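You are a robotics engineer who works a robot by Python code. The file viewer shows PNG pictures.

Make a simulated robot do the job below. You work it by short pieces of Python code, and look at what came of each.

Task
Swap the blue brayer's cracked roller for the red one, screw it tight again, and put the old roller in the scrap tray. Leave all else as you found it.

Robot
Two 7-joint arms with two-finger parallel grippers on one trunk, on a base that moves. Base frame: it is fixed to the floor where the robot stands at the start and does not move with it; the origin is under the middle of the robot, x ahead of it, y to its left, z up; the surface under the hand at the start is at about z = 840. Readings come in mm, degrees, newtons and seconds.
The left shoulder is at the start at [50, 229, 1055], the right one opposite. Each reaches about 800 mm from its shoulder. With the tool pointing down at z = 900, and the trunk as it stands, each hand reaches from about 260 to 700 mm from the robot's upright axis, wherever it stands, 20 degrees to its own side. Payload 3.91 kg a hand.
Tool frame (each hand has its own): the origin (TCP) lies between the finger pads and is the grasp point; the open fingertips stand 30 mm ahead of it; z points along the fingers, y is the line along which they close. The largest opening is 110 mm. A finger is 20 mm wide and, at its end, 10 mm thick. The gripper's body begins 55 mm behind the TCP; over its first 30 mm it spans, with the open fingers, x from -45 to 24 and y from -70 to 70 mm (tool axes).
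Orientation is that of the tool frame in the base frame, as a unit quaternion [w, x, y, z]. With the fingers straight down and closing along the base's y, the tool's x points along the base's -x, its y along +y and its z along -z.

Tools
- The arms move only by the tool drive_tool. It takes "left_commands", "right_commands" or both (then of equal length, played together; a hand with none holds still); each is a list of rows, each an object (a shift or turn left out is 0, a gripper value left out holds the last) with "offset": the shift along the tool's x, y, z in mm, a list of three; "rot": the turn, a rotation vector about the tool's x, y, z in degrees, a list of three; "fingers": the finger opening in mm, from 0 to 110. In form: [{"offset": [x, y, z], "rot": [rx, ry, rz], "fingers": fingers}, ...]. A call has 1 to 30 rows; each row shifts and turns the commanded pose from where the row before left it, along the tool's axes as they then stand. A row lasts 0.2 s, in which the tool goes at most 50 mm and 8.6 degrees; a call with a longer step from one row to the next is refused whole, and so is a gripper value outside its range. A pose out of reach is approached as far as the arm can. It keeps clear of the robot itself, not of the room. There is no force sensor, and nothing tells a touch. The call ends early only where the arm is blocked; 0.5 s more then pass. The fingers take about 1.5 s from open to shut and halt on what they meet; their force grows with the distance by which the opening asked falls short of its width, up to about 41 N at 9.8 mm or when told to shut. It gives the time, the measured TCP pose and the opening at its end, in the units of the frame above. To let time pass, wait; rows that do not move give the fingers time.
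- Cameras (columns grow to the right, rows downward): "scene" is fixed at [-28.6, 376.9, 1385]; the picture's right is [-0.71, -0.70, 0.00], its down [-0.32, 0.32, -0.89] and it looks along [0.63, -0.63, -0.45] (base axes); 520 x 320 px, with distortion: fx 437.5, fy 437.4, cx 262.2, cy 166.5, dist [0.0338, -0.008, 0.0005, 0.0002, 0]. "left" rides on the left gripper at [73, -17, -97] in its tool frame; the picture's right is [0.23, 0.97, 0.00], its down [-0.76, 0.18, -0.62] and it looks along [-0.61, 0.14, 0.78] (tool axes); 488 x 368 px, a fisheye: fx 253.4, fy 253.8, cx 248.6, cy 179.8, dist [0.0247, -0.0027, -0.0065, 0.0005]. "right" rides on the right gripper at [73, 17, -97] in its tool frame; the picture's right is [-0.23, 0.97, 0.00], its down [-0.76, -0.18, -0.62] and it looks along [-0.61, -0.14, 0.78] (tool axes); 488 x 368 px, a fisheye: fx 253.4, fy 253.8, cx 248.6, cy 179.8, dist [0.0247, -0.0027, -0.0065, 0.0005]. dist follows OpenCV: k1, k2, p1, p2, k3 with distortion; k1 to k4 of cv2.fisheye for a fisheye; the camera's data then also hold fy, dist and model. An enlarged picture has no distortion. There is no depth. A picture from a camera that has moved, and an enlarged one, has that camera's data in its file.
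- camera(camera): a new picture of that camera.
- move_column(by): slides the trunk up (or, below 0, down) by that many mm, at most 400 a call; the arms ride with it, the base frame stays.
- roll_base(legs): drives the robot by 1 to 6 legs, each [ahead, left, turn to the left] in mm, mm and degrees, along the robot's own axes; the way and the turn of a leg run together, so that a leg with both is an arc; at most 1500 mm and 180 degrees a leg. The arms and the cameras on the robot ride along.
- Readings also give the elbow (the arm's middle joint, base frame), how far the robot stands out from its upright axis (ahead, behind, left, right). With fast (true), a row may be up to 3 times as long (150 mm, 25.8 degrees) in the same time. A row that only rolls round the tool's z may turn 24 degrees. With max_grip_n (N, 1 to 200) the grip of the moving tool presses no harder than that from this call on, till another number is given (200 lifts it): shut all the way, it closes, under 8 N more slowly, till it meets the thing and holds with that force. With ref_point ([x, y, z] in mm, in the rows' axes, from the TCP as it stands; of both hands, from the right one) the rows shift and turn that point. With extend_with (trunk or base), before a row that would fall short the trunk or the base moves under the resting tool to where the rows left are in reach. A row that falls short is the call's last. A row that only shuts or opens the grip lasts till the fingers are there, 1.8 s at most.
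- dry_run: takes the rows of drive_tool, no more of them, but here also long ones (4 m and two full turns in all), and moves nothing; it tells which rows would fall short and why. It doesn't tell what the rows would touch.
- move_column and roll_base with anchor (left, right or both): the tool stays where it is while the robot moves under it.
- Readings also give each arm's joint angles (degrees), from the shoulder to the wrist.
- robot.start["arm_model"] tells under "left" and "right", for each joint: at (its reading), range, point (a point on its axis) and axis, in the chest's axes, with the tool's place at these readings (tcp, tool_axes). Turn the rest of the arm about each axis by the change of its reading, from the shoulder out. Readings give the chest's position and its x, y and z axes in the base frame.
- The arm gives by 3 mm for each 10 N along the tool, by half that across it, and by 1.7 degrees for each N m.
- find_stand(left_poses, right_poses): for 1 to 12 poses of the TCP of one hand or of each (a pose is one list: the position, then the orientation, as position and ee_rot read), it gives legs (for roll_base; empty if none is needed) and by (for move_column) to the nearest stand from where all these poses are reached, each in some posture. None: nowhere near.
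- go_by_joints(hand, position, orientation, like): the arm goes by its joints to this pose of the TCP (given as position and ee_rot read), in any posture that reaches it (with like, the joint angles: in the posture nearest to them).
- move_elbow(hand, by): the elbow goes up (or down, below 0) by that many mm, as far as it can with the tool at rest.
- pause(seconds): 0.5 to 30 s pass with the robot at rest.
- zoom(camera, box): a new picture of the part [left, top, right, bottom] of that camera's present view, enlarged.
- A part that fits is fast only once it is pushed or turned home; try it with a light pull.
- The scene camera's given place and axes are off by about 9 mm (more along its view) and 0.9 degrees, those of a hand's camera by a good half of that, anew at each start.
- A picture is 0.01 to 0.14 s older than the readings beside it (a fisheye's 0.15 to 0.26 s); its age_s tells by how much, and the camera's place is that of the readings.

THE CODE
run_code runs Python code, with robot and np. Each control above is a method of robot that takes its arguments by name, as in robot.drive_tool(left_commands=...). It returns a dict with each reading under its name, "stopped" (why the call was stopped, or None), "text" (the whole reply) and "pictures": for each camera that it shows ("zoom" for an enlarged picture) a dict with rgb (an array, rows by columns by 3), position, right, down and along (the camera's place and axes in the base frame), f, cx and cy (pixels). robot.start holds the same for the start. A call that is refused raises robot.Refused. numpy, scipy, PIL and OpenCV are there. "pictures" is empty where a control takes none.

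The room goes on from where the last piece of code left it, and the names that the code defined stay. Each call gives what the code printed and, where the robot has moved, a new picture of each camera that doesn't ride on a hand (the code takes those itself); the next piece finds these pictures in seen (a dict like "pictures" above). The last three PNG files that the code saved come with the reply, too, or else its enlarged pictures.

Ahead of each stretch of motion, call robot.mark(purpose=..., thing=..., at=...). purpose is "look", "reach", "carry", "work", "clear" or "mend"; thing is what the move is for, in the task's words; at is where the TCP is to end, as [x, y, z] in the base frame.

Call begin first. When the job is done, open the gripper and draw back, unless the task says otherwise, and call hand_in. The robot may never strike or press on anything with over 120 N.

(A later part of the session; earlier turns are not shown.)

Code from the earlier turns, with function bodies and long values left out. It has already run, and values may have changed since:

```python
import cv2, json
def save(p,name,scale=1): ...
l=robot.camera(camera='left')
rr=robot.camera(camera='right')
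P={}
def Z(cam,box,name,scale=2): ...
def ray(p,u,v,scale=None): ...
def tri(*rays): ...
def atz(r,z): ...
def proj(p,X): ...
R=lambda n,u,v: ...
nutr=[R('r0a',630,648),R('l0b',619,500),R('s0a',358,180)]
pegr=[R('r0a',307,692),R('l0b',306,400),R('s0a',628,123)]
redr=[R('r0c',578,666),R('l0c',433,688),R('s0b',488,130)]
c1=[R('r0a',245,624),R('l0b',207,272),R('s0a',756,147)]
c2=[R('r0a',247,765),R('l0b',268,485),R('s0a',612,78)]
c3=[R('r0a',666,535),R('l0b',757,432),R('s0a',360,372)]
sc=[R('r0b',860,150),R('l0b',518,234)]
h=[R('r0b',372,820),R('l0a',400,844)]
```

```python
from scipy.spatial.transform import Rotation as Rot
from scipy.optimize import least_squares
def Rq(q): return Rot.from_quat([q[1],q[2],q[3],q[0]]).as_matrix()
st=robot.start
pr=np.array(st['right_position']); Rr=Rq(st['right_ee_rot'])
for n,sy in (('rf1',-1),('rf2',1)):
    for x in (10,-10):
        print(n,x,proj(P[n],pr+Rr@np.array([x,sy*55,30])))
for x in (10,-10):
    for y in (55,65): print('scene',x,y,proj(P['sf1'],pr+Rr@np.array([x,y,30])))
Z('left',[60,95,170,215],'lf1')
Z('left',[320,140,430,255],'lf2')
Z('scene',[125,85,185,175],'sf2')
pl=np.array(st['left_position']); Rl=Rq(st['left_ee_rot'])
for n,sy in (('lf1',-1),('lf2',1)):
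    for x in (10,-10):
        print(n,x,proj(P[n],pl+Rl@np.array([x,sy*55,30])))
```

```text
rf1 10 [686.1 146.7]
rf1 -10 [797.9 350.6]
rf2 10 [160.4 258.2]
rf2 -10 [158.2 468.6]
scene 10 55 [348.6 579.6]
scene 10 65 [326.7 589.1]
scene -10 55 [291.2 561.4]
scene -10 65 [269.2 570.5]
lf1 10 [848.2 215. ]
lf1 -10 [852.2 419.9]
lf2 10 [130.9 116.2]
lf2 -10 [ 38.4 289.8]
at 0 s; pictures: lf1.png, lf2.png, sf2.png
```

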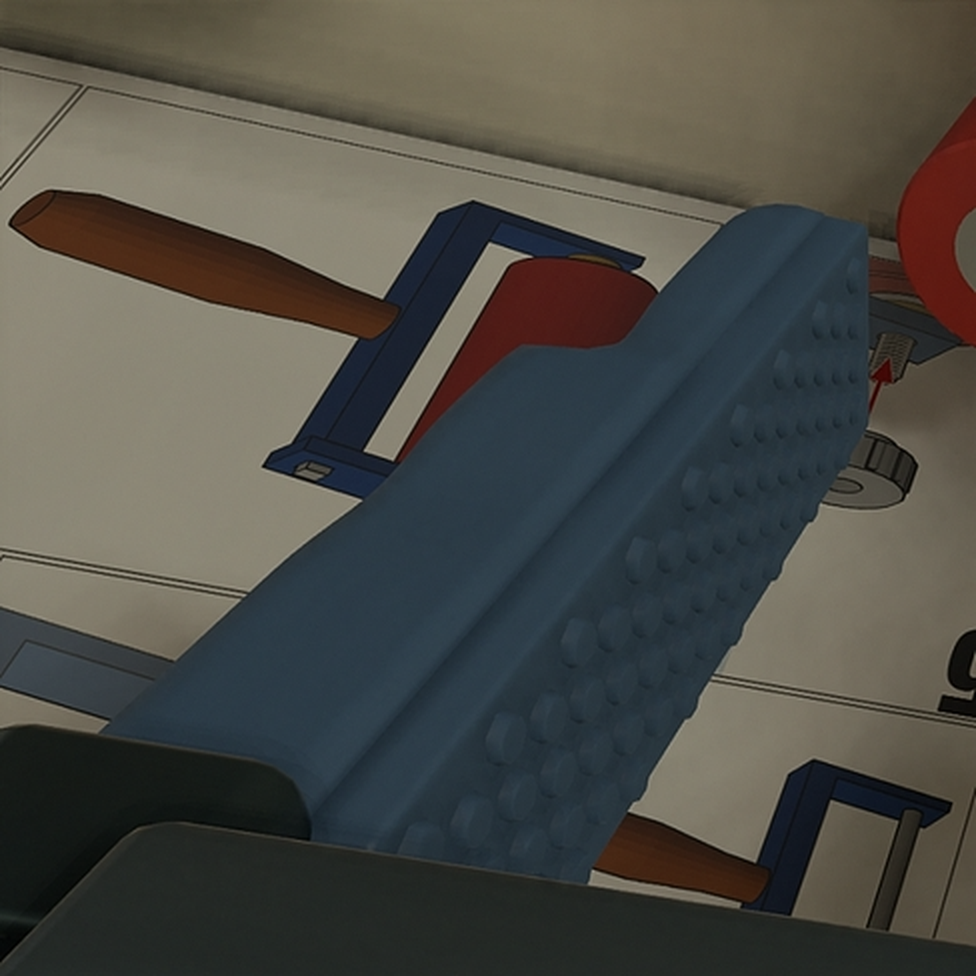

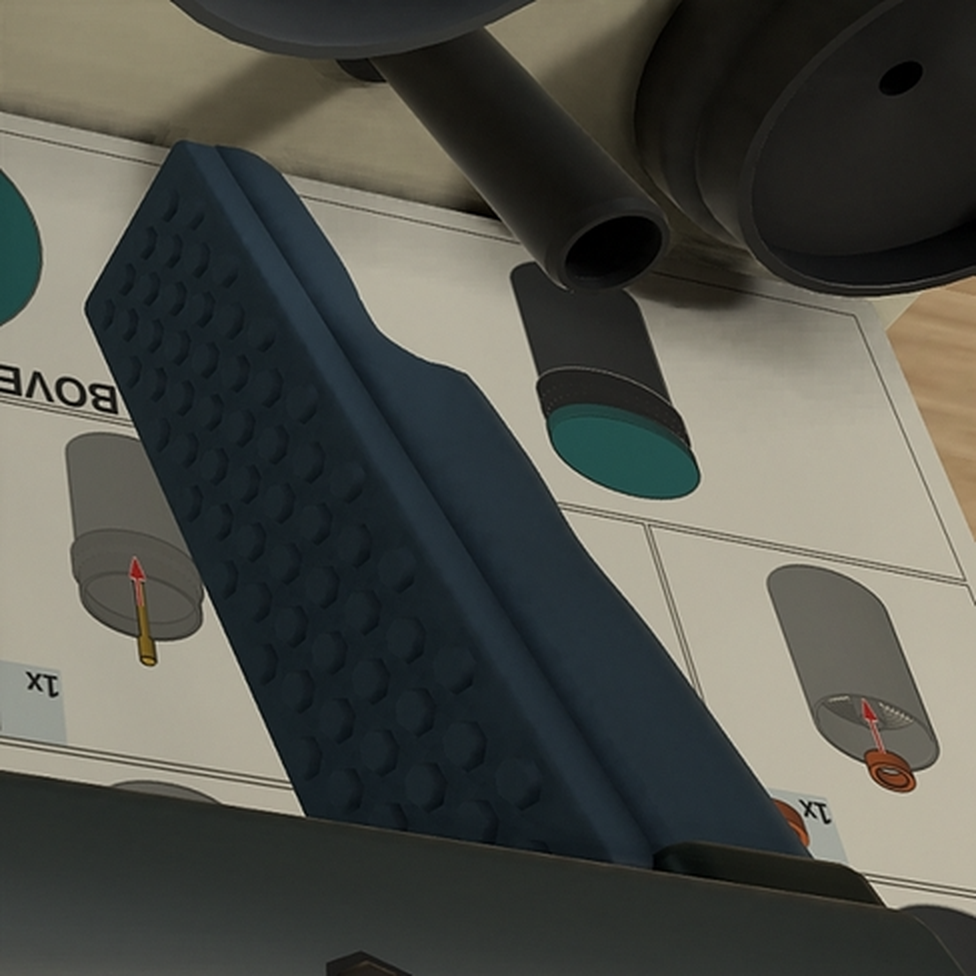

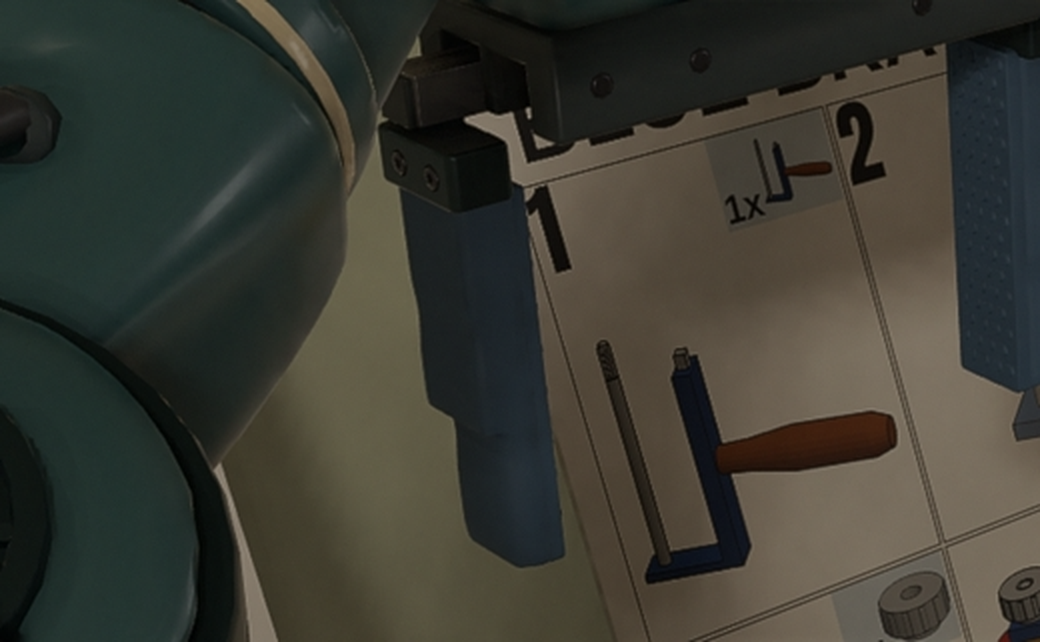

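```python
CAM={}   # picture -> camera name
for n in P: CAM[n]={'r':'right','l':'left','s':'scene'}[n[0]]
POSE={}  # picture -> (p,R) of its hand
for n in P:
    if CAM[n]=='right': POSE[n]=(pr,Rr)
    if CAM[n]=='left': POSE[n]=(pl,Rl)
def camframe(p):
    M=np.array([p['right'],p['down'],p['along']],float).T
    U,S,Vt=np.linalg.svd(M); return np.array(p['position'],float),U@Vt
def norm_uv(p,u,v):
    o,d=ray(p,u,v); o,M=camframe(p); c=M.T@d; return c/np.linalg.norm(c)
COR={k:np.zeros(6) for k in ('left','right','scene')}
def cframe(n,cor=None):
    cor=COR if cor is None else cor
    o,M=camframe(P[n]); c=cor[CAM[n]]
    return o+M@c[:3], M@Rot.from_rotvec(np.radians(c[3:])).as_matrix()
def CR(n,u,v,cor=None):
    o,M=cframe(n,cor); return o, M@norm_uv(P[n],u,v)
def cproj(n,X):
    o,M=cframe(n); q=dict(P[n]); q['position']=o; q['right'],q['down'],q['along']=M.T; return proj(q,X)
# known lines in tool frame: (picture, pixel, point, direction)
lines=[('rf1',(705,160),(0,-55,30),(1,0,0)),('rf1',(790,316),(0,-55,30),(1,0,0)),
       ('rf1',(789,355),(-10,-55,0),(0,0,1)),('rf1',(589,850),(-10,-55,0),(0,0,1)),
       ('rf2',(117,280),(0,55,30),(1,0,0)),('rf2',(118,450),(0,55,30),(1,0,0)),
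       ('rf2',(131,482),(-10,55,0),(0,0,1)),('rf2',(361,858),(-10,55,0),(0,0,1)),
       ('lf1',(868,240),(0,-55,30),(1,0,0)),('lf1',(867,415),(0,-55,30),(1,0,0)),
       ('lf1',(858,443),(-10,-55,0),(0,0,1)),('lf1',(590,870),(-10,-55,0),(0,0,1)),
       ('lf2',(170,156),(0,55,30),(1,0,0)),('lf2',(92,292),(0,55,30),(1,0,0)),
       ('lf2',(90,323),(-10,55,0),(0,0,1)),('lf2',(305,814),(-10,55,0),(0,0,1))]
known=[('rf1',(695,143),'right',(10,-55,30)),('rf2',(117,263),'right',(10,55,30)),('lf1',(868,222),'left',(10,-55,30)),('lf2',(179,140),'left',(10,55,30)),
       ('sf1',(424,566),'right',(10,55,30)),('sf2',(565,556),'left',(10,55,30)),('sf2',(1018,392),'left',(10,-55,30)),('sf2',(962,366),'left',(-10,-55,30))]
HP0={'left':(pl,Rl),'right':(pr,Rr)}
obs={'nut':[('r0a',630,648),('l0b',619,500),('s0a',358,180)],
 'peg':[('r0a',307,692),('l0b',306,400),('s0a',628,123)],
 'red':[('r0c',578,666),('l0c',433,688),('s0b',488,130)],
 'c1':[('r0a',245,624),('l0b',207,272),('s0a',756,147)],
 'c2':[('r0a',247,765),('l0b',268,485),('s0a',612,78)],
 'c3':[('r0a',666,535),('l0b',757,432),('s0a',360,372)],
 'screw':[('r0b',860,150),('l0b',518,234)],
 'card':[('r0b',372,820),('l0a',400,844)],
 'base1':[('r0a',525,238),('l0a',910,608)],
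 'base2':[('r0b',613,168),('l0b',87,26)],
}
def solve(obs,lines,known,verbose=True):
    names=list(obs); 
    X0=[tri(*[CR(*o) for o in obs[k]])[0] for k in names]
    cams=['left','right','scene']
    ob=[(i,o[0],norm_uv(P[o[0]],o[1],o[2])) for i,k in enumerate(names) for o in obs[k]]
    ln=[(n,norm_uv(P[n],*uv),POSE[n][0]+POSE[n][1]@np.array(a,float),POSE[n][1]@np.array(d,float)) for n,uv,a,d in lines]
    kn=[(n,norm_uv(P[n],*uv),HP0[h][0]+HP0[h][1]@np.array(a,float)) for n,uv,h,a in known]
    def f(x,det=False):
        cor={c:x[6*i:6*i+6] for i,c in enumerate(cams)}; X=x[18:].reshape(-1,3); r=[]; D=[]
        fr={n:cframe(n,cor) for n in set([o[1] for o in ob]+[l[0] for l in ln]+[k[0] for k in kn])}
        for i,n,c in ob:
            o,M=fr[n]; e=np.cross(M@c,X[i]-o); r+=list(e/0.4); D.append((names[i],n,np.linalg.norm(e)))
        for n,c,a,d in ln:
            o,M=fr[n]; nn=np.cross(M@c,d); nn/=np.linalg.norm(nn); e=nn@(a-o); r.append(e/0.3); D.append(('line',n,e))
        for n,c,a in kn:
            o,M=fr[n]; e=np.cross(M@c,a-o); r+=list(e/(1.0 if CAM[n]=='scene' else 0.5)); D.append(('known',n,np.linalg.norm(e)))
        for c in cams:
            s=(6,0.6) if c=='scene' else (3,0.35)
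            r+=list(cor[c][:3]/s[0])+list(cor[c][3:]/s[1])
        return D if det else np.array(r)
    x0=np.r_[np.concatenate([COR[c] for c in cams]),np.ravel(X0)]
    s=least_squares(f,x0)
    for i,c in enumerate(cams): COR[c]=s.x[6*i:6*i+6]
    sd=np.sqrt(np.diag(np.linalg.inv(s.jac.T@s.jac)))
    pts={k:s.x[18+3*i:21+3*i] for i,k in enumerate(names)}
    if verbose:
        with np.printoptions(precision=2):
            for i,c in enumerate(cams): print(c,COR[c],'+-',sd[6*i:6*i+6])
            for i,k in enumerate(names): print(k,pts[k],'+-',sd[18+3*i:21+3*i])
        print([(a,b,round(float(e),2)) for a,b,e in f(s.x,True)])
    return pts
pts=solve(obs,lines,known)
```

```text
left [-2.91 -1.64  4.15  0.12 -0.01 -0.12] +- [0.41 0.49 0.3  0.19 0.15 0.09]
right [-0.4   1.87 -5.54  0.06  0.66  0.2 ] +- [0.54 0.53 0.32 0.19 0.18 0.09]
scene [-6.   -1.02  7.66 -0.46 -0.99 -0.41] +- [3.18 3.29 2.15 0.27 0.25 0.19]
nut [ 418.42 -117.17  985.4 ] +- [0.63 0.51 0.82]
peg [ 418.27 -162.99  973.61] +- [0.68 0.53 0.91]
red [539.58 -29.9  939.82] +- [1.1  0.57 1.43]
c1 [ 406.84 -172.28  971.34] +- [0.68 0.53 0.91]
c2 [ 429.2  -172.73  971.4 ] +- [0.71 0.54 0.95]
c3 [ 407.77 -106.21  970.1 ] +- [0.66 0.52 0.87]
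screw [ 394.44 -206.53  848.51] +- [1.02 0.78 1.84]
card [ 586.33 -427.82  846.44] +- [2.08 2.31 2.96]
base1 [383.37 -81.61 845.28] +- [1.01 0.66 1.79]
base2 [ 383.61 -274.7   847.46] +- [1.03 0.97 2.07]
[('nut', 'r0a', 0.02), ('nut', 'l0b', 0.04), ('nut', 's0a', 0.06), ('peg', 'r0a', 0.18), ('peg', 'l0b', 0.23), ('peg', 's0a', 0.08), ('red', 'r0c', 0.41), ('red', 'l0c', 0.33), ('red', 's0b', 0.32), ('c1', 'r0a', 0.85), ('c1', 'l0b', 0.7), ('c1', 's0a', 0.18), ('c2', 'r0a', 0.31), ('c2', 'l0b', 0.14), ('c2', 's0a', 0.35), ('c3', 'r0a', 0.14), ('c3', 'l0b', 0.45), ('c3', 's0a', 0.38), ('screw', 'r0b', 0.2), ('screw', 'l0b', 0.2), ('card', 'r0b', 0.33), ('card', 'l0a', 0.33), ('base1', 'r0a', 0.57), ('base1', 'l0a', 0.57), ('base2', 'r0b', 0.12), ('base2', 'l0b', 0.12), ('line', 'rf1', 0.03), ('line', 'rf1', -0.04), ('line', 'rf1', 0.13), ('line', 'rf1', 0.19), ('line', 'rf2', -0.0), ('line', 'rf2', -0.07), ('line', 'rf2', 0.01), ('line', 'rf2', -0.23), ('line', 'lf1', -0.21), ('line', 'lf1', 0.01), ('line', 'lf1', 0.18), ('line', 'lf1', 0.25), ('line', 'lf2', -0.04), ('line', 'lf2', 0.1), ('line', 'lf2', -0.09), ('line', 'lf2', -0.06), ('known', 'rf1', 0.63), ('known', 'rf2', 0.51), ('known', 'lf1', 0.22), ('known', 'lf2', 0.66), ('known', 'sf1', 1.18), ('known', 'sf2', 1.26), ('known', 'sf2', 0.26), ('known', 'sf2', 0.87)]
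at 0 s; pictures: none, as the robot has not moved
```

```python
def az(n,u,v,z): return atz(CR(n,u,v),z)
def circ(n,pp,z):
    X=np.array([az(n,u,v,z)[:2] for u,v in pp]); A=np.c_[2*X,np.ones(len(X))]; s=np.linalg.lstsq(A,(X**2).sum(1),rcond=None)[0]
    r=np.sqrt(s[2]+s[0]**2+s[1]**2); return s[:2],round(float(2*r),2),np.abs(np.linalg.norm(X-s[:2],axis=1)-r).max().round(2)
print('nut',circ('r0a',[(721,615),(690,692),(590,737),(541,680),(570,595),(655,556)],985.4))
print('nut ring',circ('r0a',[(658,640),(640,620),(601,655),(620,677)],985.4))
print('red',circ('l0c',[(208,630),(300,830),(470,888),(640,800)],939))
print('red hub',circ('l0c',[(318,668),(410,581),(546,705),(452,795)],940))
print('red chamfer',circ('l0c',[(383,683),(428,640),(485,692),(440,737)],940))
print('red bore',circ('l0c',[(391,682),(430,641),(480,690),(438,727)],939))
print('tray',[az('r0b',u,v,870) for u,v in [(104,383),(365,315),(510,712),(297,752)]])
print('tray L',[az('l0a',u,v,870) for u,v in [(82,403),(298,462),(445,793),(298,762)]])
print('tray tri',tri(CR('r0b',104,383),CR('l0a',82,403)),tri(CR('r0b',510,712),CR('l0a',445,793)))
print('rest',tri(CR('r0d',390,670),CR('l0a',616,847)),tri(CR('r0d',619,632),CR('l0a',661,857)),tri(CR('r0d',340,460),CR('l0b',332,897)))
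print('card top right', az('sf1',135,181,1100))
print('table corner',az('r0b',85,330,840),az('r0b',160,88,840),az('r0b',350,5,840))
print('wall floor line',az('r0b',360,900,840),az('r0b',300,770,840))
# vertical sizes from the scene view
def onx(r,x): o,d=r; return o+d*(x-o[0])/d[0]
def ony(r,y): o,d=r; return o+d*(y-o[1])/d[1]
print('plate corner top/bottom',ony(CR('s0a',360,372),-106.2),ony(CR('s0a',360,415),-106.2))
def onaxis(r,xy):
    o,d=r; t=((xy[0]-o[0])*d[0]+(xy[1]-o[1])*d[1])/(d[0]**2+d[1]**2); return o+t*d
fr=np.array([418.4,-117.2])+14*np.array([-0.67,0.74])
print('nut front top/bottom',onaxis(CR('s0a',358,246),fr),onaxis(CR('s0a',358,324),fr))
fr=np.array([418.4,-117.2])+24*np.array([-0.67,0.74])
print('roller front top',onaxis(CR('s0a',352,494),fr), onaxis(CR('s0a',134,380),(418.4,-117.2)), onaxis(CR('s0a',567,395),(418.4,-117.2)))
Z('right',[0,20,240,320],'r0w')
Z('scene',[280,40,480,260],'s0w')
Z('left',[0,60,250,310],'l0w')
```

```text
nut (array([ 418.5, -117.3]), 27.29, np.float64(0.55))
nut ring (array([ 418.5, -117.2]), 8.5, np.float64(0.02))
red (array([540.2, -30.3]), 47.36, np.float64(0.42))
red hub (array([540. , -30.2]), 23.83, np.float64(0.01))
red chamfer (array([539.8, -30. ]), 10.76, np.float64(0.03))
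red bore (array([539.7, -30.1]), 9.5, np.float64(0.07))
tray [array([ 400.9, -431.6,  870. ]), array([ 400.1, -350.7,  870. ]), array([ 536.3, -352.2,  870. ]), array([ 535. , -430.9,  870. ])]
tray L [array([ 399.6, -430.7,  870. ]), array([ 397.8, -349.8,  870. ]), array([ 535. , -355.9,  870. ]), array([ 536.5, -433.4,  870. ])]
tray tri (array([ 400.2, -431.4,  869.8]), [0.7, 0.7]) (array([ 533.2, -350.7,  875.1]), [0.1, 0.1])
rest (array([ 551.7, -275.8,  854.2]), [0.4, 0.4]) (array([ 551.6, -246.9,  855.4]), [0.9, 0.9]) (array([ 521.7, -275.7,  854.6]), [0.1, 0.1])
card top right [ 755.9 -508.  1100. ]
table corner [ 391.9 -444.5  840. ] [ 337.9 -391.5  840. ] [ 331.5 -333.3  840. ]
wall floor line [ 629.1 -451.6  840. ] [ 560.9 -448.5  840. ]
plate corner top/bottom [ 407.4 -106.2  970.6] [ 407.2 -106.2  965.2]
nut front top/bottom [ 408.9 -106.9  985.6] [ 408.7 -107.1  975.7]
roller front top [402.2 -99.6 960.4] [ 435.8 -100.6  959.1] [ 400.  -132.4  959.3]
at 0 s; pictures: r0w.png, s0w.png, l0w.png
```

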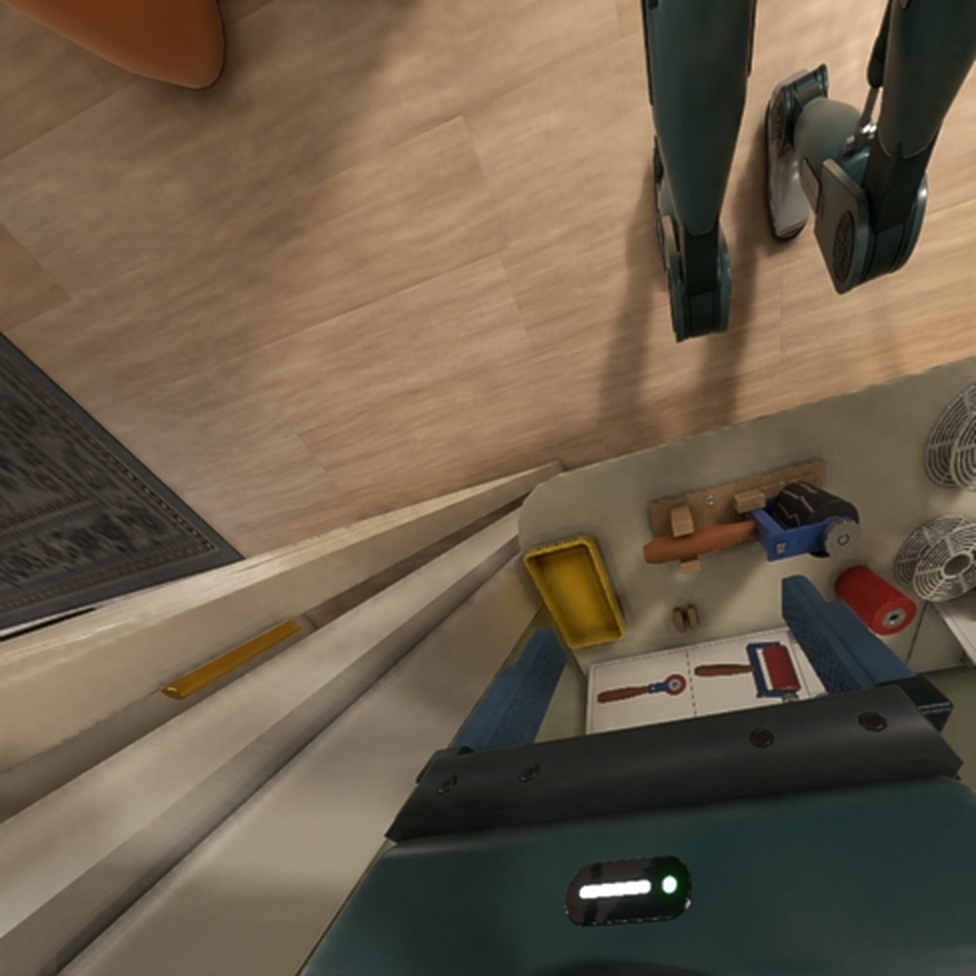

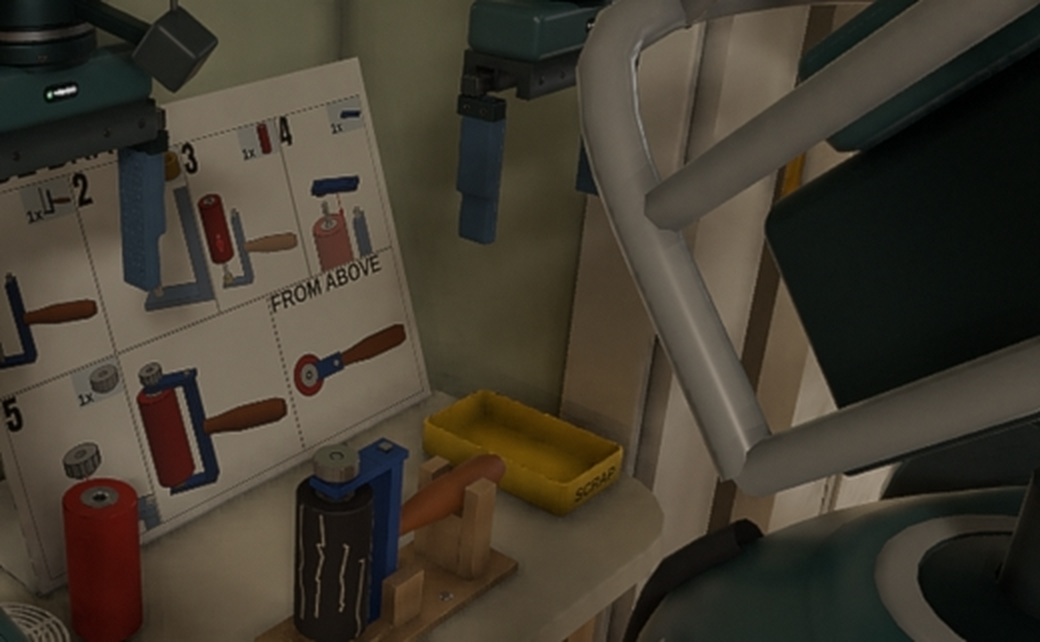

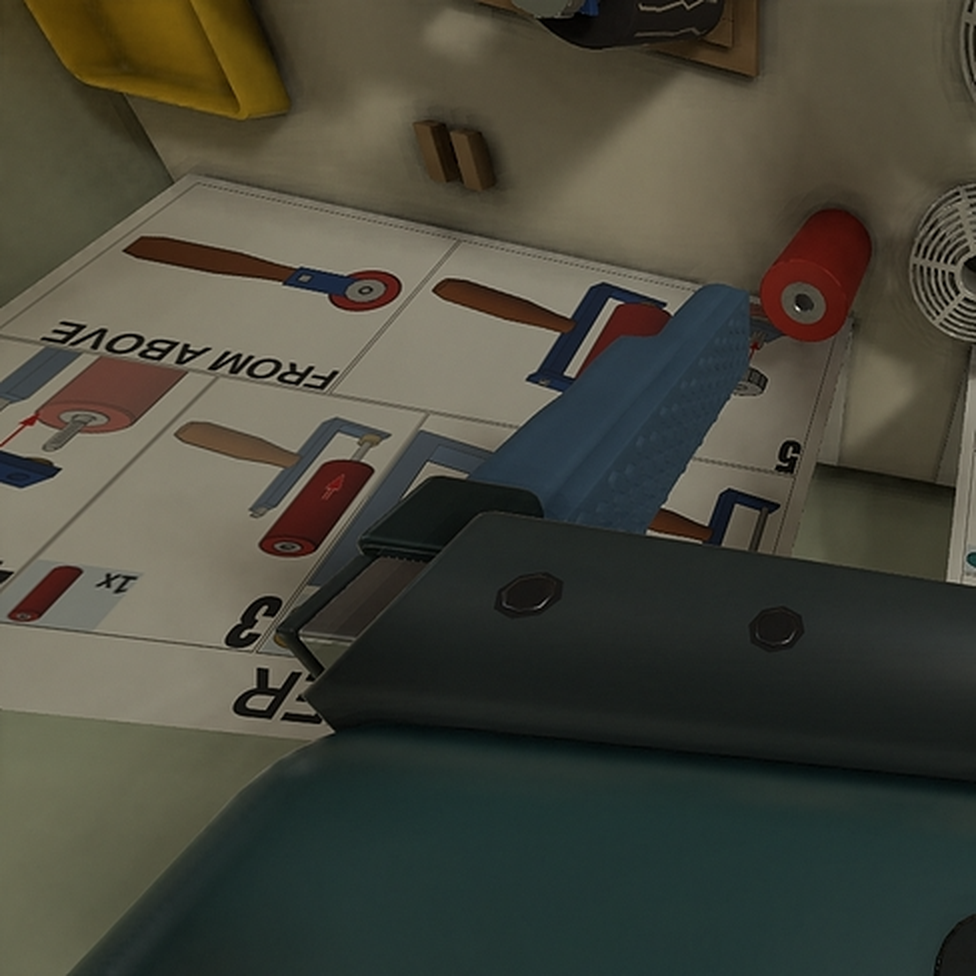

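```python
CAM.update({'r0w':'right','s0w':'scene','l0w':'left'})
print('card top', ony(CR('sf1',135,181),-427))
def vline(*oo):
    # vertical edge seen from several cameras: intersection in plan view
    A=[];b=[]
    for o_ in oo:
        o,d=CR(*o_); n=np.array([-d[1],d[0]]); n/=np.linalg.norm(n); A.append(n); b.append(n@o[:2])
    return np.linalg.lstsq(np.array(A),np.array(b),rcond=None)[0]
print('casing far edge',vline(('s0w',570,330),('r0b',100,680)),vline(('s0w',570,330),('l0a',100,610)))
print('casing near edge',vline(('s0w',650,390),('r0w',200,870)),vline(('s0w',650,390),('r0w',400,680)))
print('strike plate',tri(CR('s0w',792,193),CR('r0w',295,628)))
print('floor pts',az('r0w',560,462,0),az('r0w',245,560,0))
print('corner',ony(CR('s0w',343,30),-480))
# arm model
AM=robot.start['arm_model']
def fk(hand,q,chest=None):
    m=AM[hand]; T=np.eye(4); pts_=[]
    for i in range(7):
        a=np.array(m['axis'][i]); a=a/np.linalg.norm(a); p=np.array(m['point'][i])
        pts_.append(T[:3,:3]@p+T[:3,3])
        Ri=Rot.from_rotvec(a*np.radians(q[i]-m['at'][i])).as_matrix(); Ti=np.eye(4); Ti[:3,:3]=Ri; Ti[:3,3]=p-Ri@p; T=T@Ti
    c=np.array([-0.4,0,1054.7]) if chest is None else np.array(chest)
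    return T[:3,:3]@np.array(m['tcp'])+T[:3,3]+c, T[:3,:3]@np.array(m['tool_axes']).T, np.array(pts_)+c
R0=np.diag([-1.,1,-1])
def Ryaw(a): return Rot.from_euler('z',a,degrees=True).as_matrix()@R0   # a: ccw from above
def rows_between(p0,Ra,p1,Rb):
    return {'offset':list(map(float,Ra.T@(np.array(p1)-np.array(p0)))),'rot':list(map(float,np.degrees(Rot.from_matrix(Ra.T@Rb).as_rotvec())))}
r=robot.dry_run(right_commands=[rows_between(pr,Rr,[418.4,-117.2,1006],Ryaw(-150)),{'rot':[0,0,100]}])
print(r['text'])
r=robot.dry_run(left_commands=[rows_between(pl,Rl,[418.4,-117.2,1006],Ryaw(0)),{'rot':[0,0,-120]},{'rot':[0,0,-120]}])
print(r['text'])
```

```text
card top [ 684.9 -427.  1125.9]
casing far edge [ 474.1 -459.2] [ 477. -464.]
casing near edge [ 530.2 -725. ] [ 582.8 -830.3]
strike plate (array([ 355.6, -520. , 1062.2]), [13.5, 13.5])
floor pts [ 343.2 -602.5    0. ] [  365.4 -1944.3     0. ]
corner [ 749.  -480.  1130.6]
every row is in reach
every row is in reach
at 0 s; pictures: scene
```

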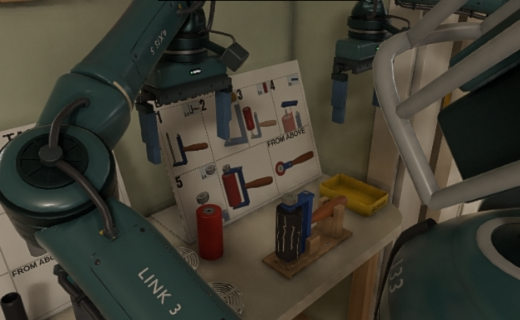

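```python
print('reels',atz(ray(l['pictures']['left'],553,35,2),885),atz(ray(l['pictures']['left'],505,197,2),885),'tank',atz(ray(l['pictures']['left'],745,200,2),990))
CMD={'left':[pl.copy(),Rl.copy()],'right':[pr.copy(),Rr.copy()]}
LAST={'r':robot.start}
def ease(n,a=0.3):
    # trapezoid speed profile, n rows -> fractions
    t=(np.arange(n)+0.5)/n; v=np.minimum(1,np.minimum(t,1-t)/a) if a>0 else np.ones(n)
    return np.cumsum(v)/v.sum()
def mkrows(hand,poses,fingers=None):
    p,Rc=CMD[hand]; rows=[]
    for i,(p1,R1) in enumerate(poses):
        row=rows_between(p,Rc,p1,R1)
        row['rot']=[0.0 if abs(x)<1e-6 else x for x in row['rot']]
        if fingers is not None and fingers[i] is not None: row['fingers']=float(fingers[i])
        rows.append(row); p,Rc=np.array(p1,float),R1
    return rows
def stat(rows):
    return len(rows),round(max(np.linalg.norm(r.get('offset',[0,0,0])) for r in rows),1),round(max(np.linalg.norm(r.get('rot',[0,0,0])) for r in rows),1)
def report(r,hands=('right',)):
    LAST['r']=r
    print('t',r['clock'],'stopped',r['stopped'],'chest',r.get('chest position'))
    for h in hands:
        p=np.array(r[h+'_position']); Rm=Rq(r[h+'_ee_rot'])
        with np.printoptions(precision=2):
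            print(h,p,'err',p-CMD[h][0],'rot err',np.degrees(Rot.from_matrix(Rm@CMD[h][1].T).as_rotvec()),'w',r[h+'_gripper_width'])
        print('   q',r[h+'_joint angles'],'elbow',r[h+'_elbow'])
def drive(right=None,left=None,fr=None,fl=None,**kw):
    a={}
    if right is not None: a['right_commands']=mkrows('right',right,fr)
    if left is not None: a['left_commands']=mkrows('left',left,fl)
    r=robot.drive_tool(**a,**kw)
    if right is not None: CMD['right']=[np.array(right[-1][0],float),right[-1][1]]
    if left is not None: CMD['left']=[np.array(left[-1][0],float),left[-1][1]]
    report(r,[h for h,v in (('right',right),('left',left)) if v is not None])
    if r['stopped']: print(r['text'])
    return r
def slerp(Ra,Rb,s): return Rot.from_rotvec(Rot.from_matrix(Rb@Ra.T).as_rotvec()*s).as_matrix()@Ra
# left hand parking pose that also looks at the brayer
def campix(hand,p,Rm,X):
    q=dict(l['pictures']['left'] if hand=='left' else rr['pictures']['right']); p0,R0_=HP0[hand]
    q['position']=p+Rm@R0_.T@(q['position']-p0)
    for k in ('right','down','along'): q[k]=Rm@R0_.T@q[k]
    return proj(q,X),q['position']
for yaw in (0,-20,-30):
  for roll in (-30,-40):
    RL=Rot.from_euler('x',roll,degrees=True).as_matrix()@Ryaw(yaw)
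    PL=np.array([490,165,1130.])
    print(yaw,roll,campix('left',PL,RL,[418,-117,985]),campix('left',PL,RL,[418,-117,1090])[0],campix('left',PL,RL,[418,-117,860])[0],robot.dry_run(left_commands=[rows_between(pl,Rl,PL,RL)])['text'])
for y in (-280,-290,-300,-310):
    print(y,robot.dry_run(right_commands=[rows_between(pr,Rr,[418.4,-117.2,1045],Ryaw(-150)),{'rot':[0,0,-y-150]},{'offset':[0,0,40]}])['text'])
```

```text
reels [397.4  72.3 885. ] [520.2  69.1 885. ] tank [447.3 188.5 990. ]
0 -30 (array([136.7,  -7.6]), array([ 418.7,  200.8, 1221.9])) [66.9 -5.8] [194.9  -2.6] every row is in reach
0 -40 (array([174.8,  -5. ]), array([ 418.7,  216.2, 1214.3])) [106.  -8.] [233.3   3.7] every row is in reach
-20 -30 (array([123.3,  34.3]), array([ 417.9,  222.7, 1209.3])) [59.1 59.1] [181.   18.6] every row is in reach
-20 -40 (array([159.2,  23.9]), array([ 417.9,  235.6, 1198.1])) [93.9 44.6] [218.9  11.4] every row is in reach
-30 -30 (array([122.9,  55.3]), array([ 420.8,  233.4, 1203.1])) [64.2 89.4] [177.4  30.4] every row is in reach
-30 -40 (array([155.9,  39.4]), array([ 420.8,  245. , 1190.1])) [95.5 70.1] [213.1  16.9] every row is in reach
-280 every row is in reach
-290 right hand would fall short: row 3 (row 3: joint 2, 7 at its end (1 is at the shoulder); short by 20.0 mm and 2.0 degrees; another posture of the arm reaches the last pose; with extend_with the robot looks for a place from which the rows are in reach)
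-300 right hand would fall short: row 2, 3 (row 2: joint 2, 7 at its end (1 is at the shoulder); short by 2.0 mm and 13.0 degrees; another posture of the arm reaches the last pose; with extend_with the robot looks for a place from which the rows are in reach)
-310 right hand would fall short: row 2, 3 (row 2: joint 2, 7 at its end (1 is at the shoulder); short by 2.0 mm and 23.0 degrees; another posture of the arm reaches the last pose; with extend_with the robot looks for a place from which the rows are in reach)
at 0 s; pictures: scene
```

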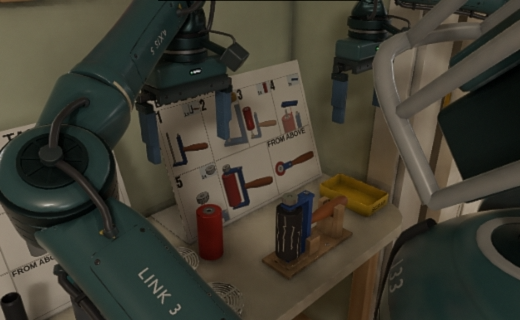

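```python
AX=np.array([418.4,-117.2])
RL=Rot.from_euler('x',-30,degrees=True).as_matrix()@Ryaw(-35); PL=np.array([520,185,1135.])
print(robot.dry_run(left_commands=[rows_between(pl,Rl,PL,RL)])['text'])
n=17; s=ease(n,0.25)
P1=np.array([*AX,1048.])
right=[(pr+(P1-pr)*si,Ryaw(-270*si)) for si in s]
sl=np.r_[ease(12),np.ones(n-12)]
left=[(pl+(PL-pl)*si,slerp(Rl,RL,si)) for si in sl]
print(stat(mkrows('right',right)),stat(mkrows('left',left)))
robot.mark(purpose='reach',thing='thumb nut of the blue brayer',at=[418.4,-117.2,1005])
try:
    r=drive(right=right,left=left,fr=[110-(110-44)*si for si in s]); YAW=-270
except robot.Refused as e: print('refused',e)
```

```text
every row is in reach
(17, np.float64(13.4), np.float64(21.2)) (17, np.float64(17.5), np.float64(5.4))
refused row 3 steps farther than a row can; nothing moved
at 0 s; pictures: scene
```

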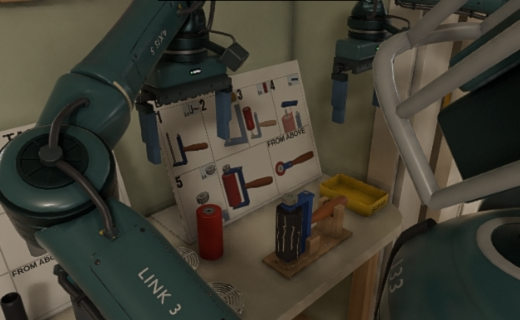

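```python
n=20; s=ease(n,0.25)
right=[(pr+(P1-pr)*si,Ryaw(-270*si)) for si in s]
sl=np.r_[ease(13),np.ones(n-13)]
left=[(pl+(PL-pl)*si,slerp(Rl,RL,si)) for si in sl]
print(stat(mkrows('right',right)),stat(mkrows('left',left)))
r=drive(right=right,left=left,fr=[110-(110-44)*si for si in s],fast=True); YAW=-270
print(r['pictures'].keys())
def ZZ(cam,box,name,scale=2):
    r=robot.zoom(camera=cam,box=[int(round(b)) for b in box]); p=r['pictures']['zoom']; save(p,name+'.png',scale); p['scale']=scale; P[name]=p; CAM[name]=cam
    rr_=r if 'right_position' in r else LAST['r']
    if cam!='scene': POSE[name]=(np.array(rr_[cam+'_position']),Rq(rr_[cam+'_ee_rot']))
    return p
FULL={}
def full(cam,name=None,scale=2):
    r=robot.camera(camera=cam); p=r['pictures'][cam]; FULL[cam]=p
    if name: save(p,name+'.png',scale); p=dict(p); p['scale']=scale; P[name]=p; CAM[name]=cam
    return p
def pixfull(cam,X):
    p=dict(FULL[cam]); P['_t']=p; CAM['_t']=cam; p['scale']=1; o,M=cframe('_t')
    c=M.T@(np.array(X,float)-o)
    K=np.array([[p['f'],0,p['cx']],[0,p['fy'],p['cy']],[0,0,1]])
    if cam=='scene': return cv2.projectPoints(c[None],np.zeros(3),np.zeros(3),K,np.array(p['dist']))[0][0,0]
    return cv2.fisheye.distortPoints(np.array([[c[:2]/c[2]]]),K,np.array(p['dist']))[0,0]
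def look(cam,X,half,name):
    full(cam); u,v=pixfull(cam,X); H,W=FULL[cam]['rgb'].shape[:2]
    hv=half*(0.62 if cam=='scene' else 1)
    return ZZ(cam,[max(0,u-half),max(0,v-hv),min(W,u+half),min(H,v+hv)],name)
full('left','l1')
look('right',[418,-135,975],65,'r1a')
look('left',[418,-135,985],35,'l1a')
for k in ('nut','peg','c1','c2','c3'): print(k,cproj('r1a',pts[k]),cproj('l1a',pts[k]))
```

```text
(20, np.float64(11.4), np.float64(18.0)) (20, np.float64(16.2), np.float64(5.0))
t 4.5 stopped None chest [0.4, -0.3, 1056.7]
right [ 418.8 -118.3 1048.4] err [ 0.4 -1.1  0.4] rot err [-0.16 -0.   -0.16] w 44.4
   q [-60.6, 146.7, 86.2, 99.1, -63.8, 98.3, 157.0] elbow [286.3, -383.3, 1186.4]
left [ 521.4  185.9 1133.9] err [ 1.4  0.9 -1.1] rot err [-0.02  0.06  0.29] w 110.1
   q [108.0, 37.0, -72.6, 66.3, -61.6, 102.9, -172.5] elbow [293.1, 399.6, 1142.8]
dict_keys([])
nut [533.  737.3] [615.2 543.6]
peg [427.8 269. ] [564.4 593.4]
c1 [517.1 129.5] [508.6 538.6]
c2 [294.5 184.9] [596.2 662.7]
c3 [637.8 745.6] [670.8 425.5]
at 4 s; pictures: scene, l1.png, r1a.png, l1a.png
```

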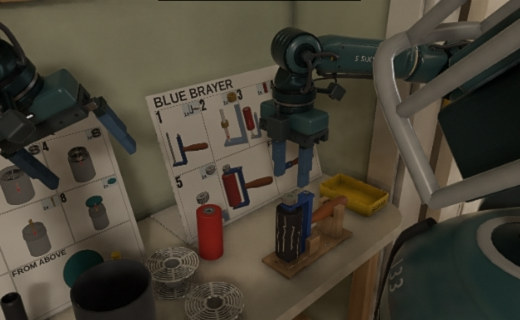

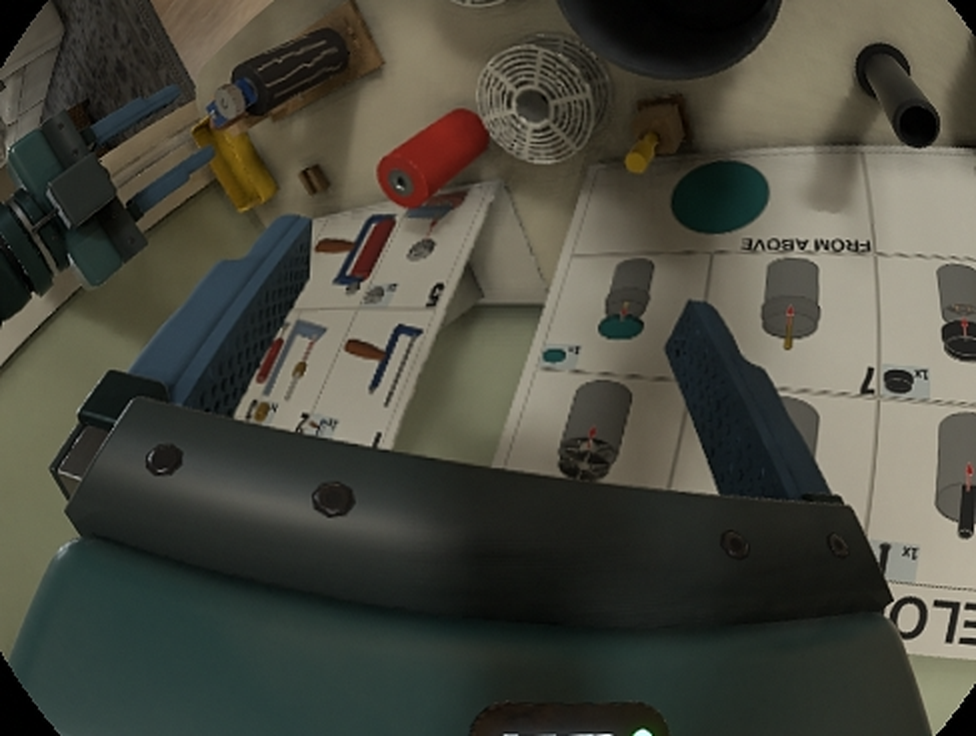

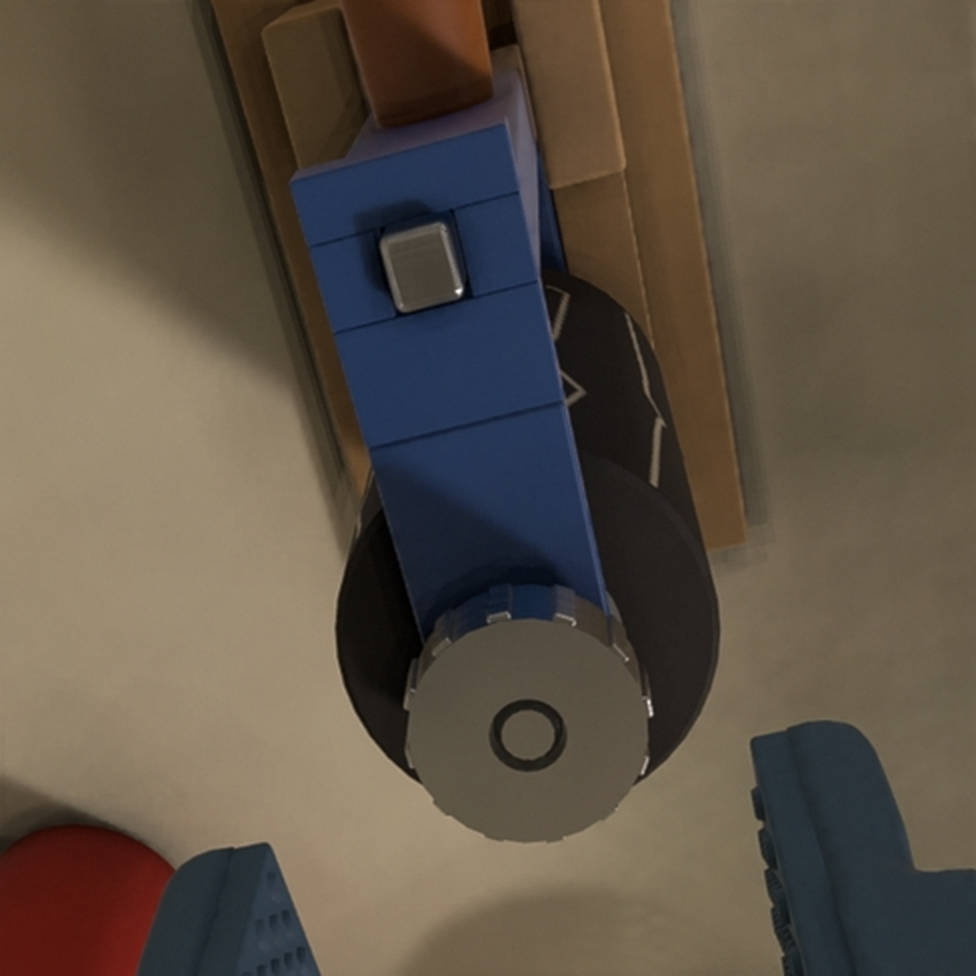

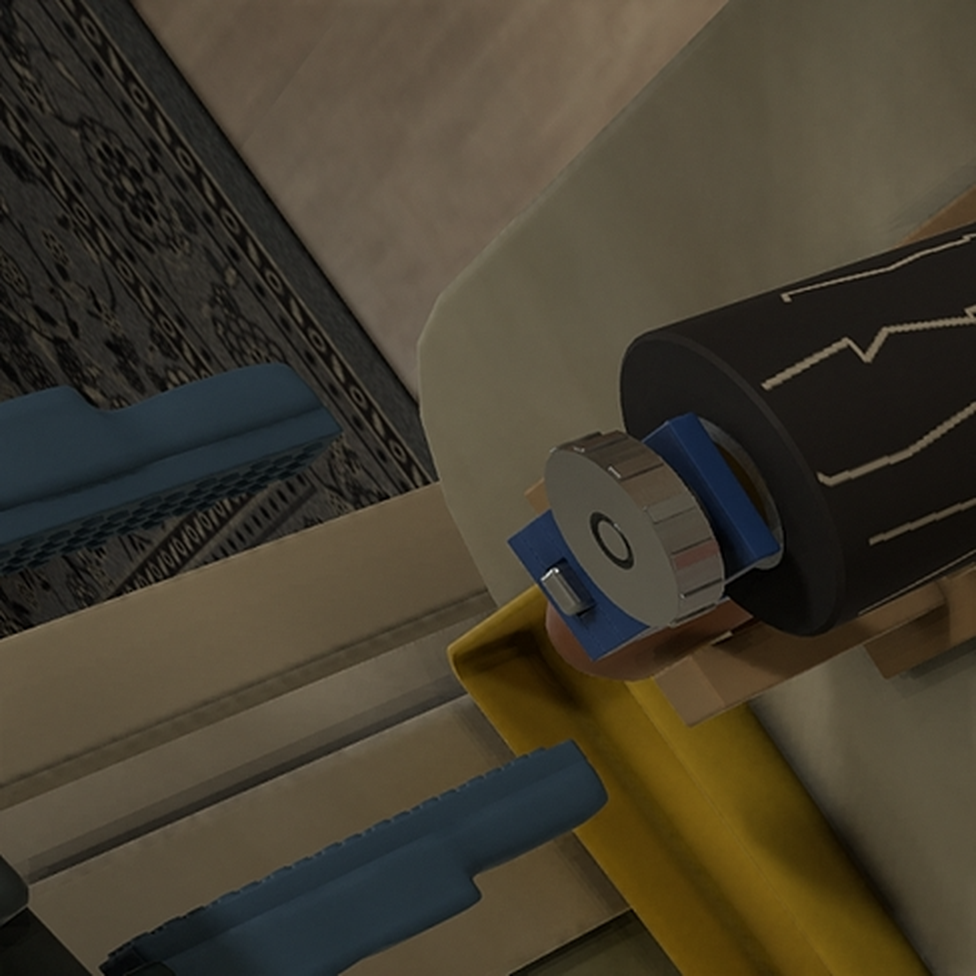

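```python
r=LAST['r']
HP0['r1']=(np.array(r['right_position']),Rq(r['right_ee_rot']))
look('scene',[418,-125,1000],45,'s1a')
ZZ('scene',[195,80,265,150],'s1b')
obs['nut']+=[('r1a',528,735),('l1a',611,540)]
obs['peg']+=[('r1a',423,266),('l1a',560,590)]
obs['c1']=[('l0b',207,272),('s0a',756,147),('r1a',505,124),('l1a',508,541)]
obs['c2']+=[('r1a',290,180),('l1a',592,661)]
obs['c3']+=[('l1a',669,420)]
obs['base1']+=[('r1a',746,543)]
known+=[('r1a',(751,739),'r1',(10,22.2,30)),('r1a',(269,843),'r1',(10,-22.2,30)),('l1a',(343,434),'r1',(-10,22.2,30)),('l1a',(575,740),'r1',(-10,-22.2,30))]
pts=solve(obs,lines,known)
```

```text
left [-3.47 -1.62  4.01  0.09  0.19 -0.22] +- [0.25 0.29 0.28 0.07 0.08 0.07]
right [-0.57  1.29 -5.38 -0.11  0.72  0.15] +- [0.35 0.32 0.29 0.08 0.12 0.06]
scene [-3.95 -0.67  7.25 -0.42 -1.16 -0.47] +- [2.93 2.84 1.96 0.22 0.22 0.16]
nut [ 418.81 -117.35  985.33] +- [0.23 0.27 0.42]
peg [ 418.74 -163.12  973.57] +- [0.24 0.27 0.47]
red [540.   -29.59 939.64] +- [0.57 0.37 0.93]
c1 [ 408.1  -172.85  971.09] +- [0.26 0.34 0.52]
c2 [ 429.71 -172.87  971.36] +- [0.25 0.28 0.5 ]
c3 [ 408.08 -106.28  969.92] +- [0.26 0.33 0.47]
screw [ 395.31 -206.66  847.82] +- [0.38 0.46 1.17]
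card [ 588.91 -428.84  844.33] +- [1.01 1.47 1.79]
base1 [384.02 -81.78 844.4 ] +- [0.29 0.31 1.08]
base2 [ 384.65 -274.96  846.59] +- [0.41 0.6  1.27]
[('nut', 'r0a', 0.21), ('nut', 'l0b', 0.29), ('nut', 's0a', 0.02), ('nut', 'r1a', 0.21), ('nut', 'l1a', 0.27), ('peg', 'r0a', 0.08), ('peg', 'l0b', 0.35), ('peg', 's0a', 0.12), ('peg', 'r1a', 0.14), ('peg', 'l1a', 0.24), ('red', 'r0c', 0.38), ('red', 'l0c', 0.21), ('red', 's0b', 0.29), ('c1', 'l0b', 0.32), ('c1', 's0a', 0.19), ('c1', 'r1a', 0.1), ('c1', 'l1a', 0.23), ('c2', 'r0a', 0.23), ('c2', 'l0b', 0.32), ('c2', 's0a', 0.29), ('c2', 'r1a', 0.26), ('c2', 'l1a', 0.29), ('c3', 'r0a', 0.18), ('c3', 'l0b', 0.51), ('c3', 's0a', 0.48), ('c3', 'l1a', 0.25), ('screw', 'r0b', 0.15), ('screw', 'l0b', 0.15), ('card', 'r0b', 0.18), ('card', 'l0a', 0.18), ('base1', 'r0a', 0.58), ('base1', 'l0a', 0.76), ('base1', 'r1a', 0.28), ('base2', 'r0b', 0.01), ('base2', 'l0b', 0.01), ('line', 'rf1', -0.05), ('line', 'rf1', -0.11), ('line', 'rf1', 0.1), ('line', 'rf1', 0.23), ('line', 'rf2', 0.14), ('line', 'rf2', 0.04), ('line', 'rf2', 0.02), ('line', 'rf2', -0.3), ('line', 'lf1', -0.07), ('line', 'lf1', 0.09), ('line', 'lf1', 0.16), ('line', 'lf1', 0.31), ('line', 'lf2', -0.06), ('line', 'lf2', 0.04), ('line', 'lf2', -0.18), ('line', 'lf2', -0.08), ('known', 'rf1', 0.61), ('known', 'rf2', 0.37), ('known', 'lf1', 0.18), ('known', 'lf2', 0.58), ('known', 'sf1', 1.01), ('known', 'sf2', 1.28), ('known', 'sf2', 0.28), ('known', 'sf2', 0.74), ('known', 'r1a', 0.71), ('known', 'r1a', 0.77), ('known', 'l1a', 0.71), ('known', 'l1a', 0.78)]
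at 4 s; pictures: s1a.png, s1b.png
```

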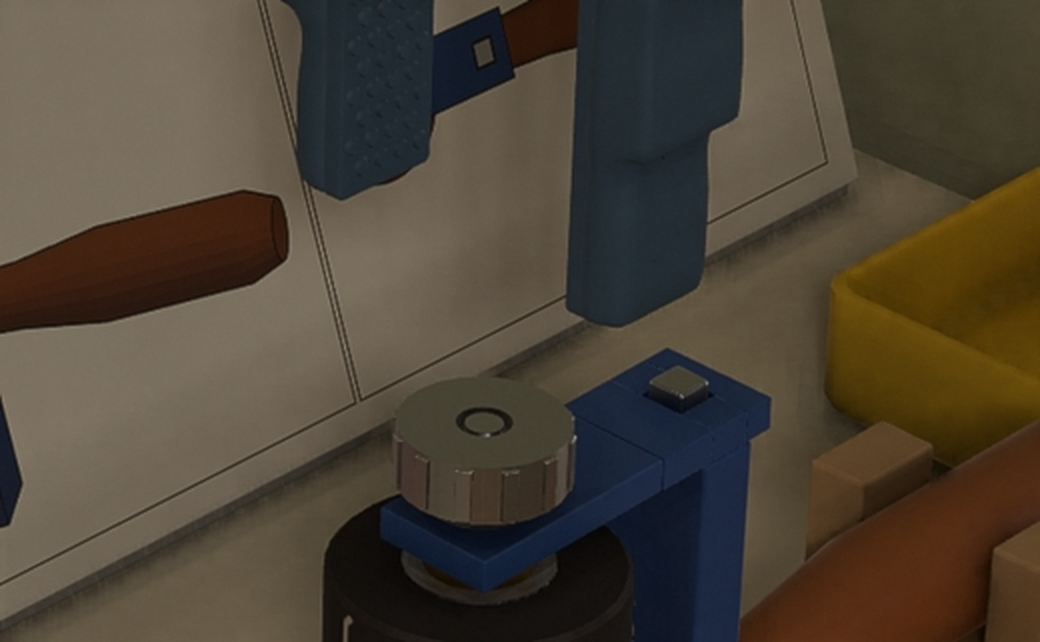

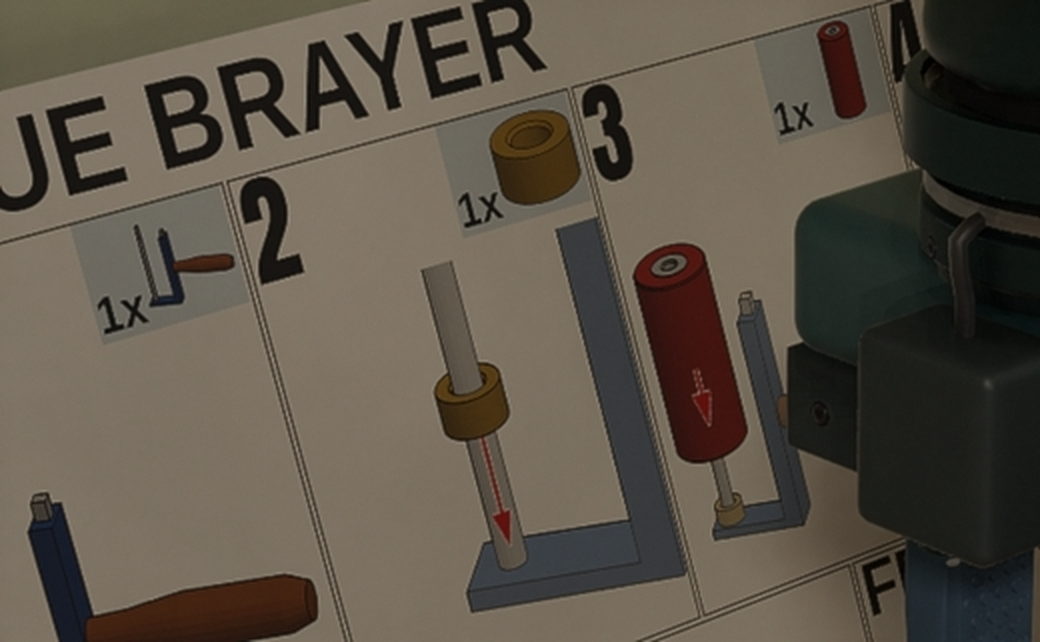

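```python
AX=pts['nut'][:2].copy()
def sync(hand='right',rot=True):
    r=LAST['r']; CMD[hand][0]=np.array(r[hand+'_position'],float)
    if rot: CMD[hand][1]=Rq(r[hand+'_ee_rot'])
def line(p1,R1,n,a=0.3,hand='right'):
    p0,Ra=CMD[hand]; return [(p0+(np.array(p1,float)-p0)*si,slerp(Ra,R1,si)) for si in ease(n,a)]
sync()
r=drive(right=line([*AX,1005],Ryaw(-270),5),fr=[44,44,42,40,38])
look('right',[*AX,980],60,'r2a')
look('scene',[*AX,985],40,'s2a')
```

```text
t 5.9 stopped None chest [-1.1, 0.8, 1054.6]
right [ 419.9 -116.4 1006.5] err [1.09 0.95 1.5 ] rot err [-0.16 -0.   -0.  ] w 37.5
   q [-58.0, 146.7, 76.1, 102.9, -63.4, 88.9, 156.1] elbow [282.1, -382.6, 1194.1]
at 6 s; pictures: scene, r2a.png, s2a.png
```

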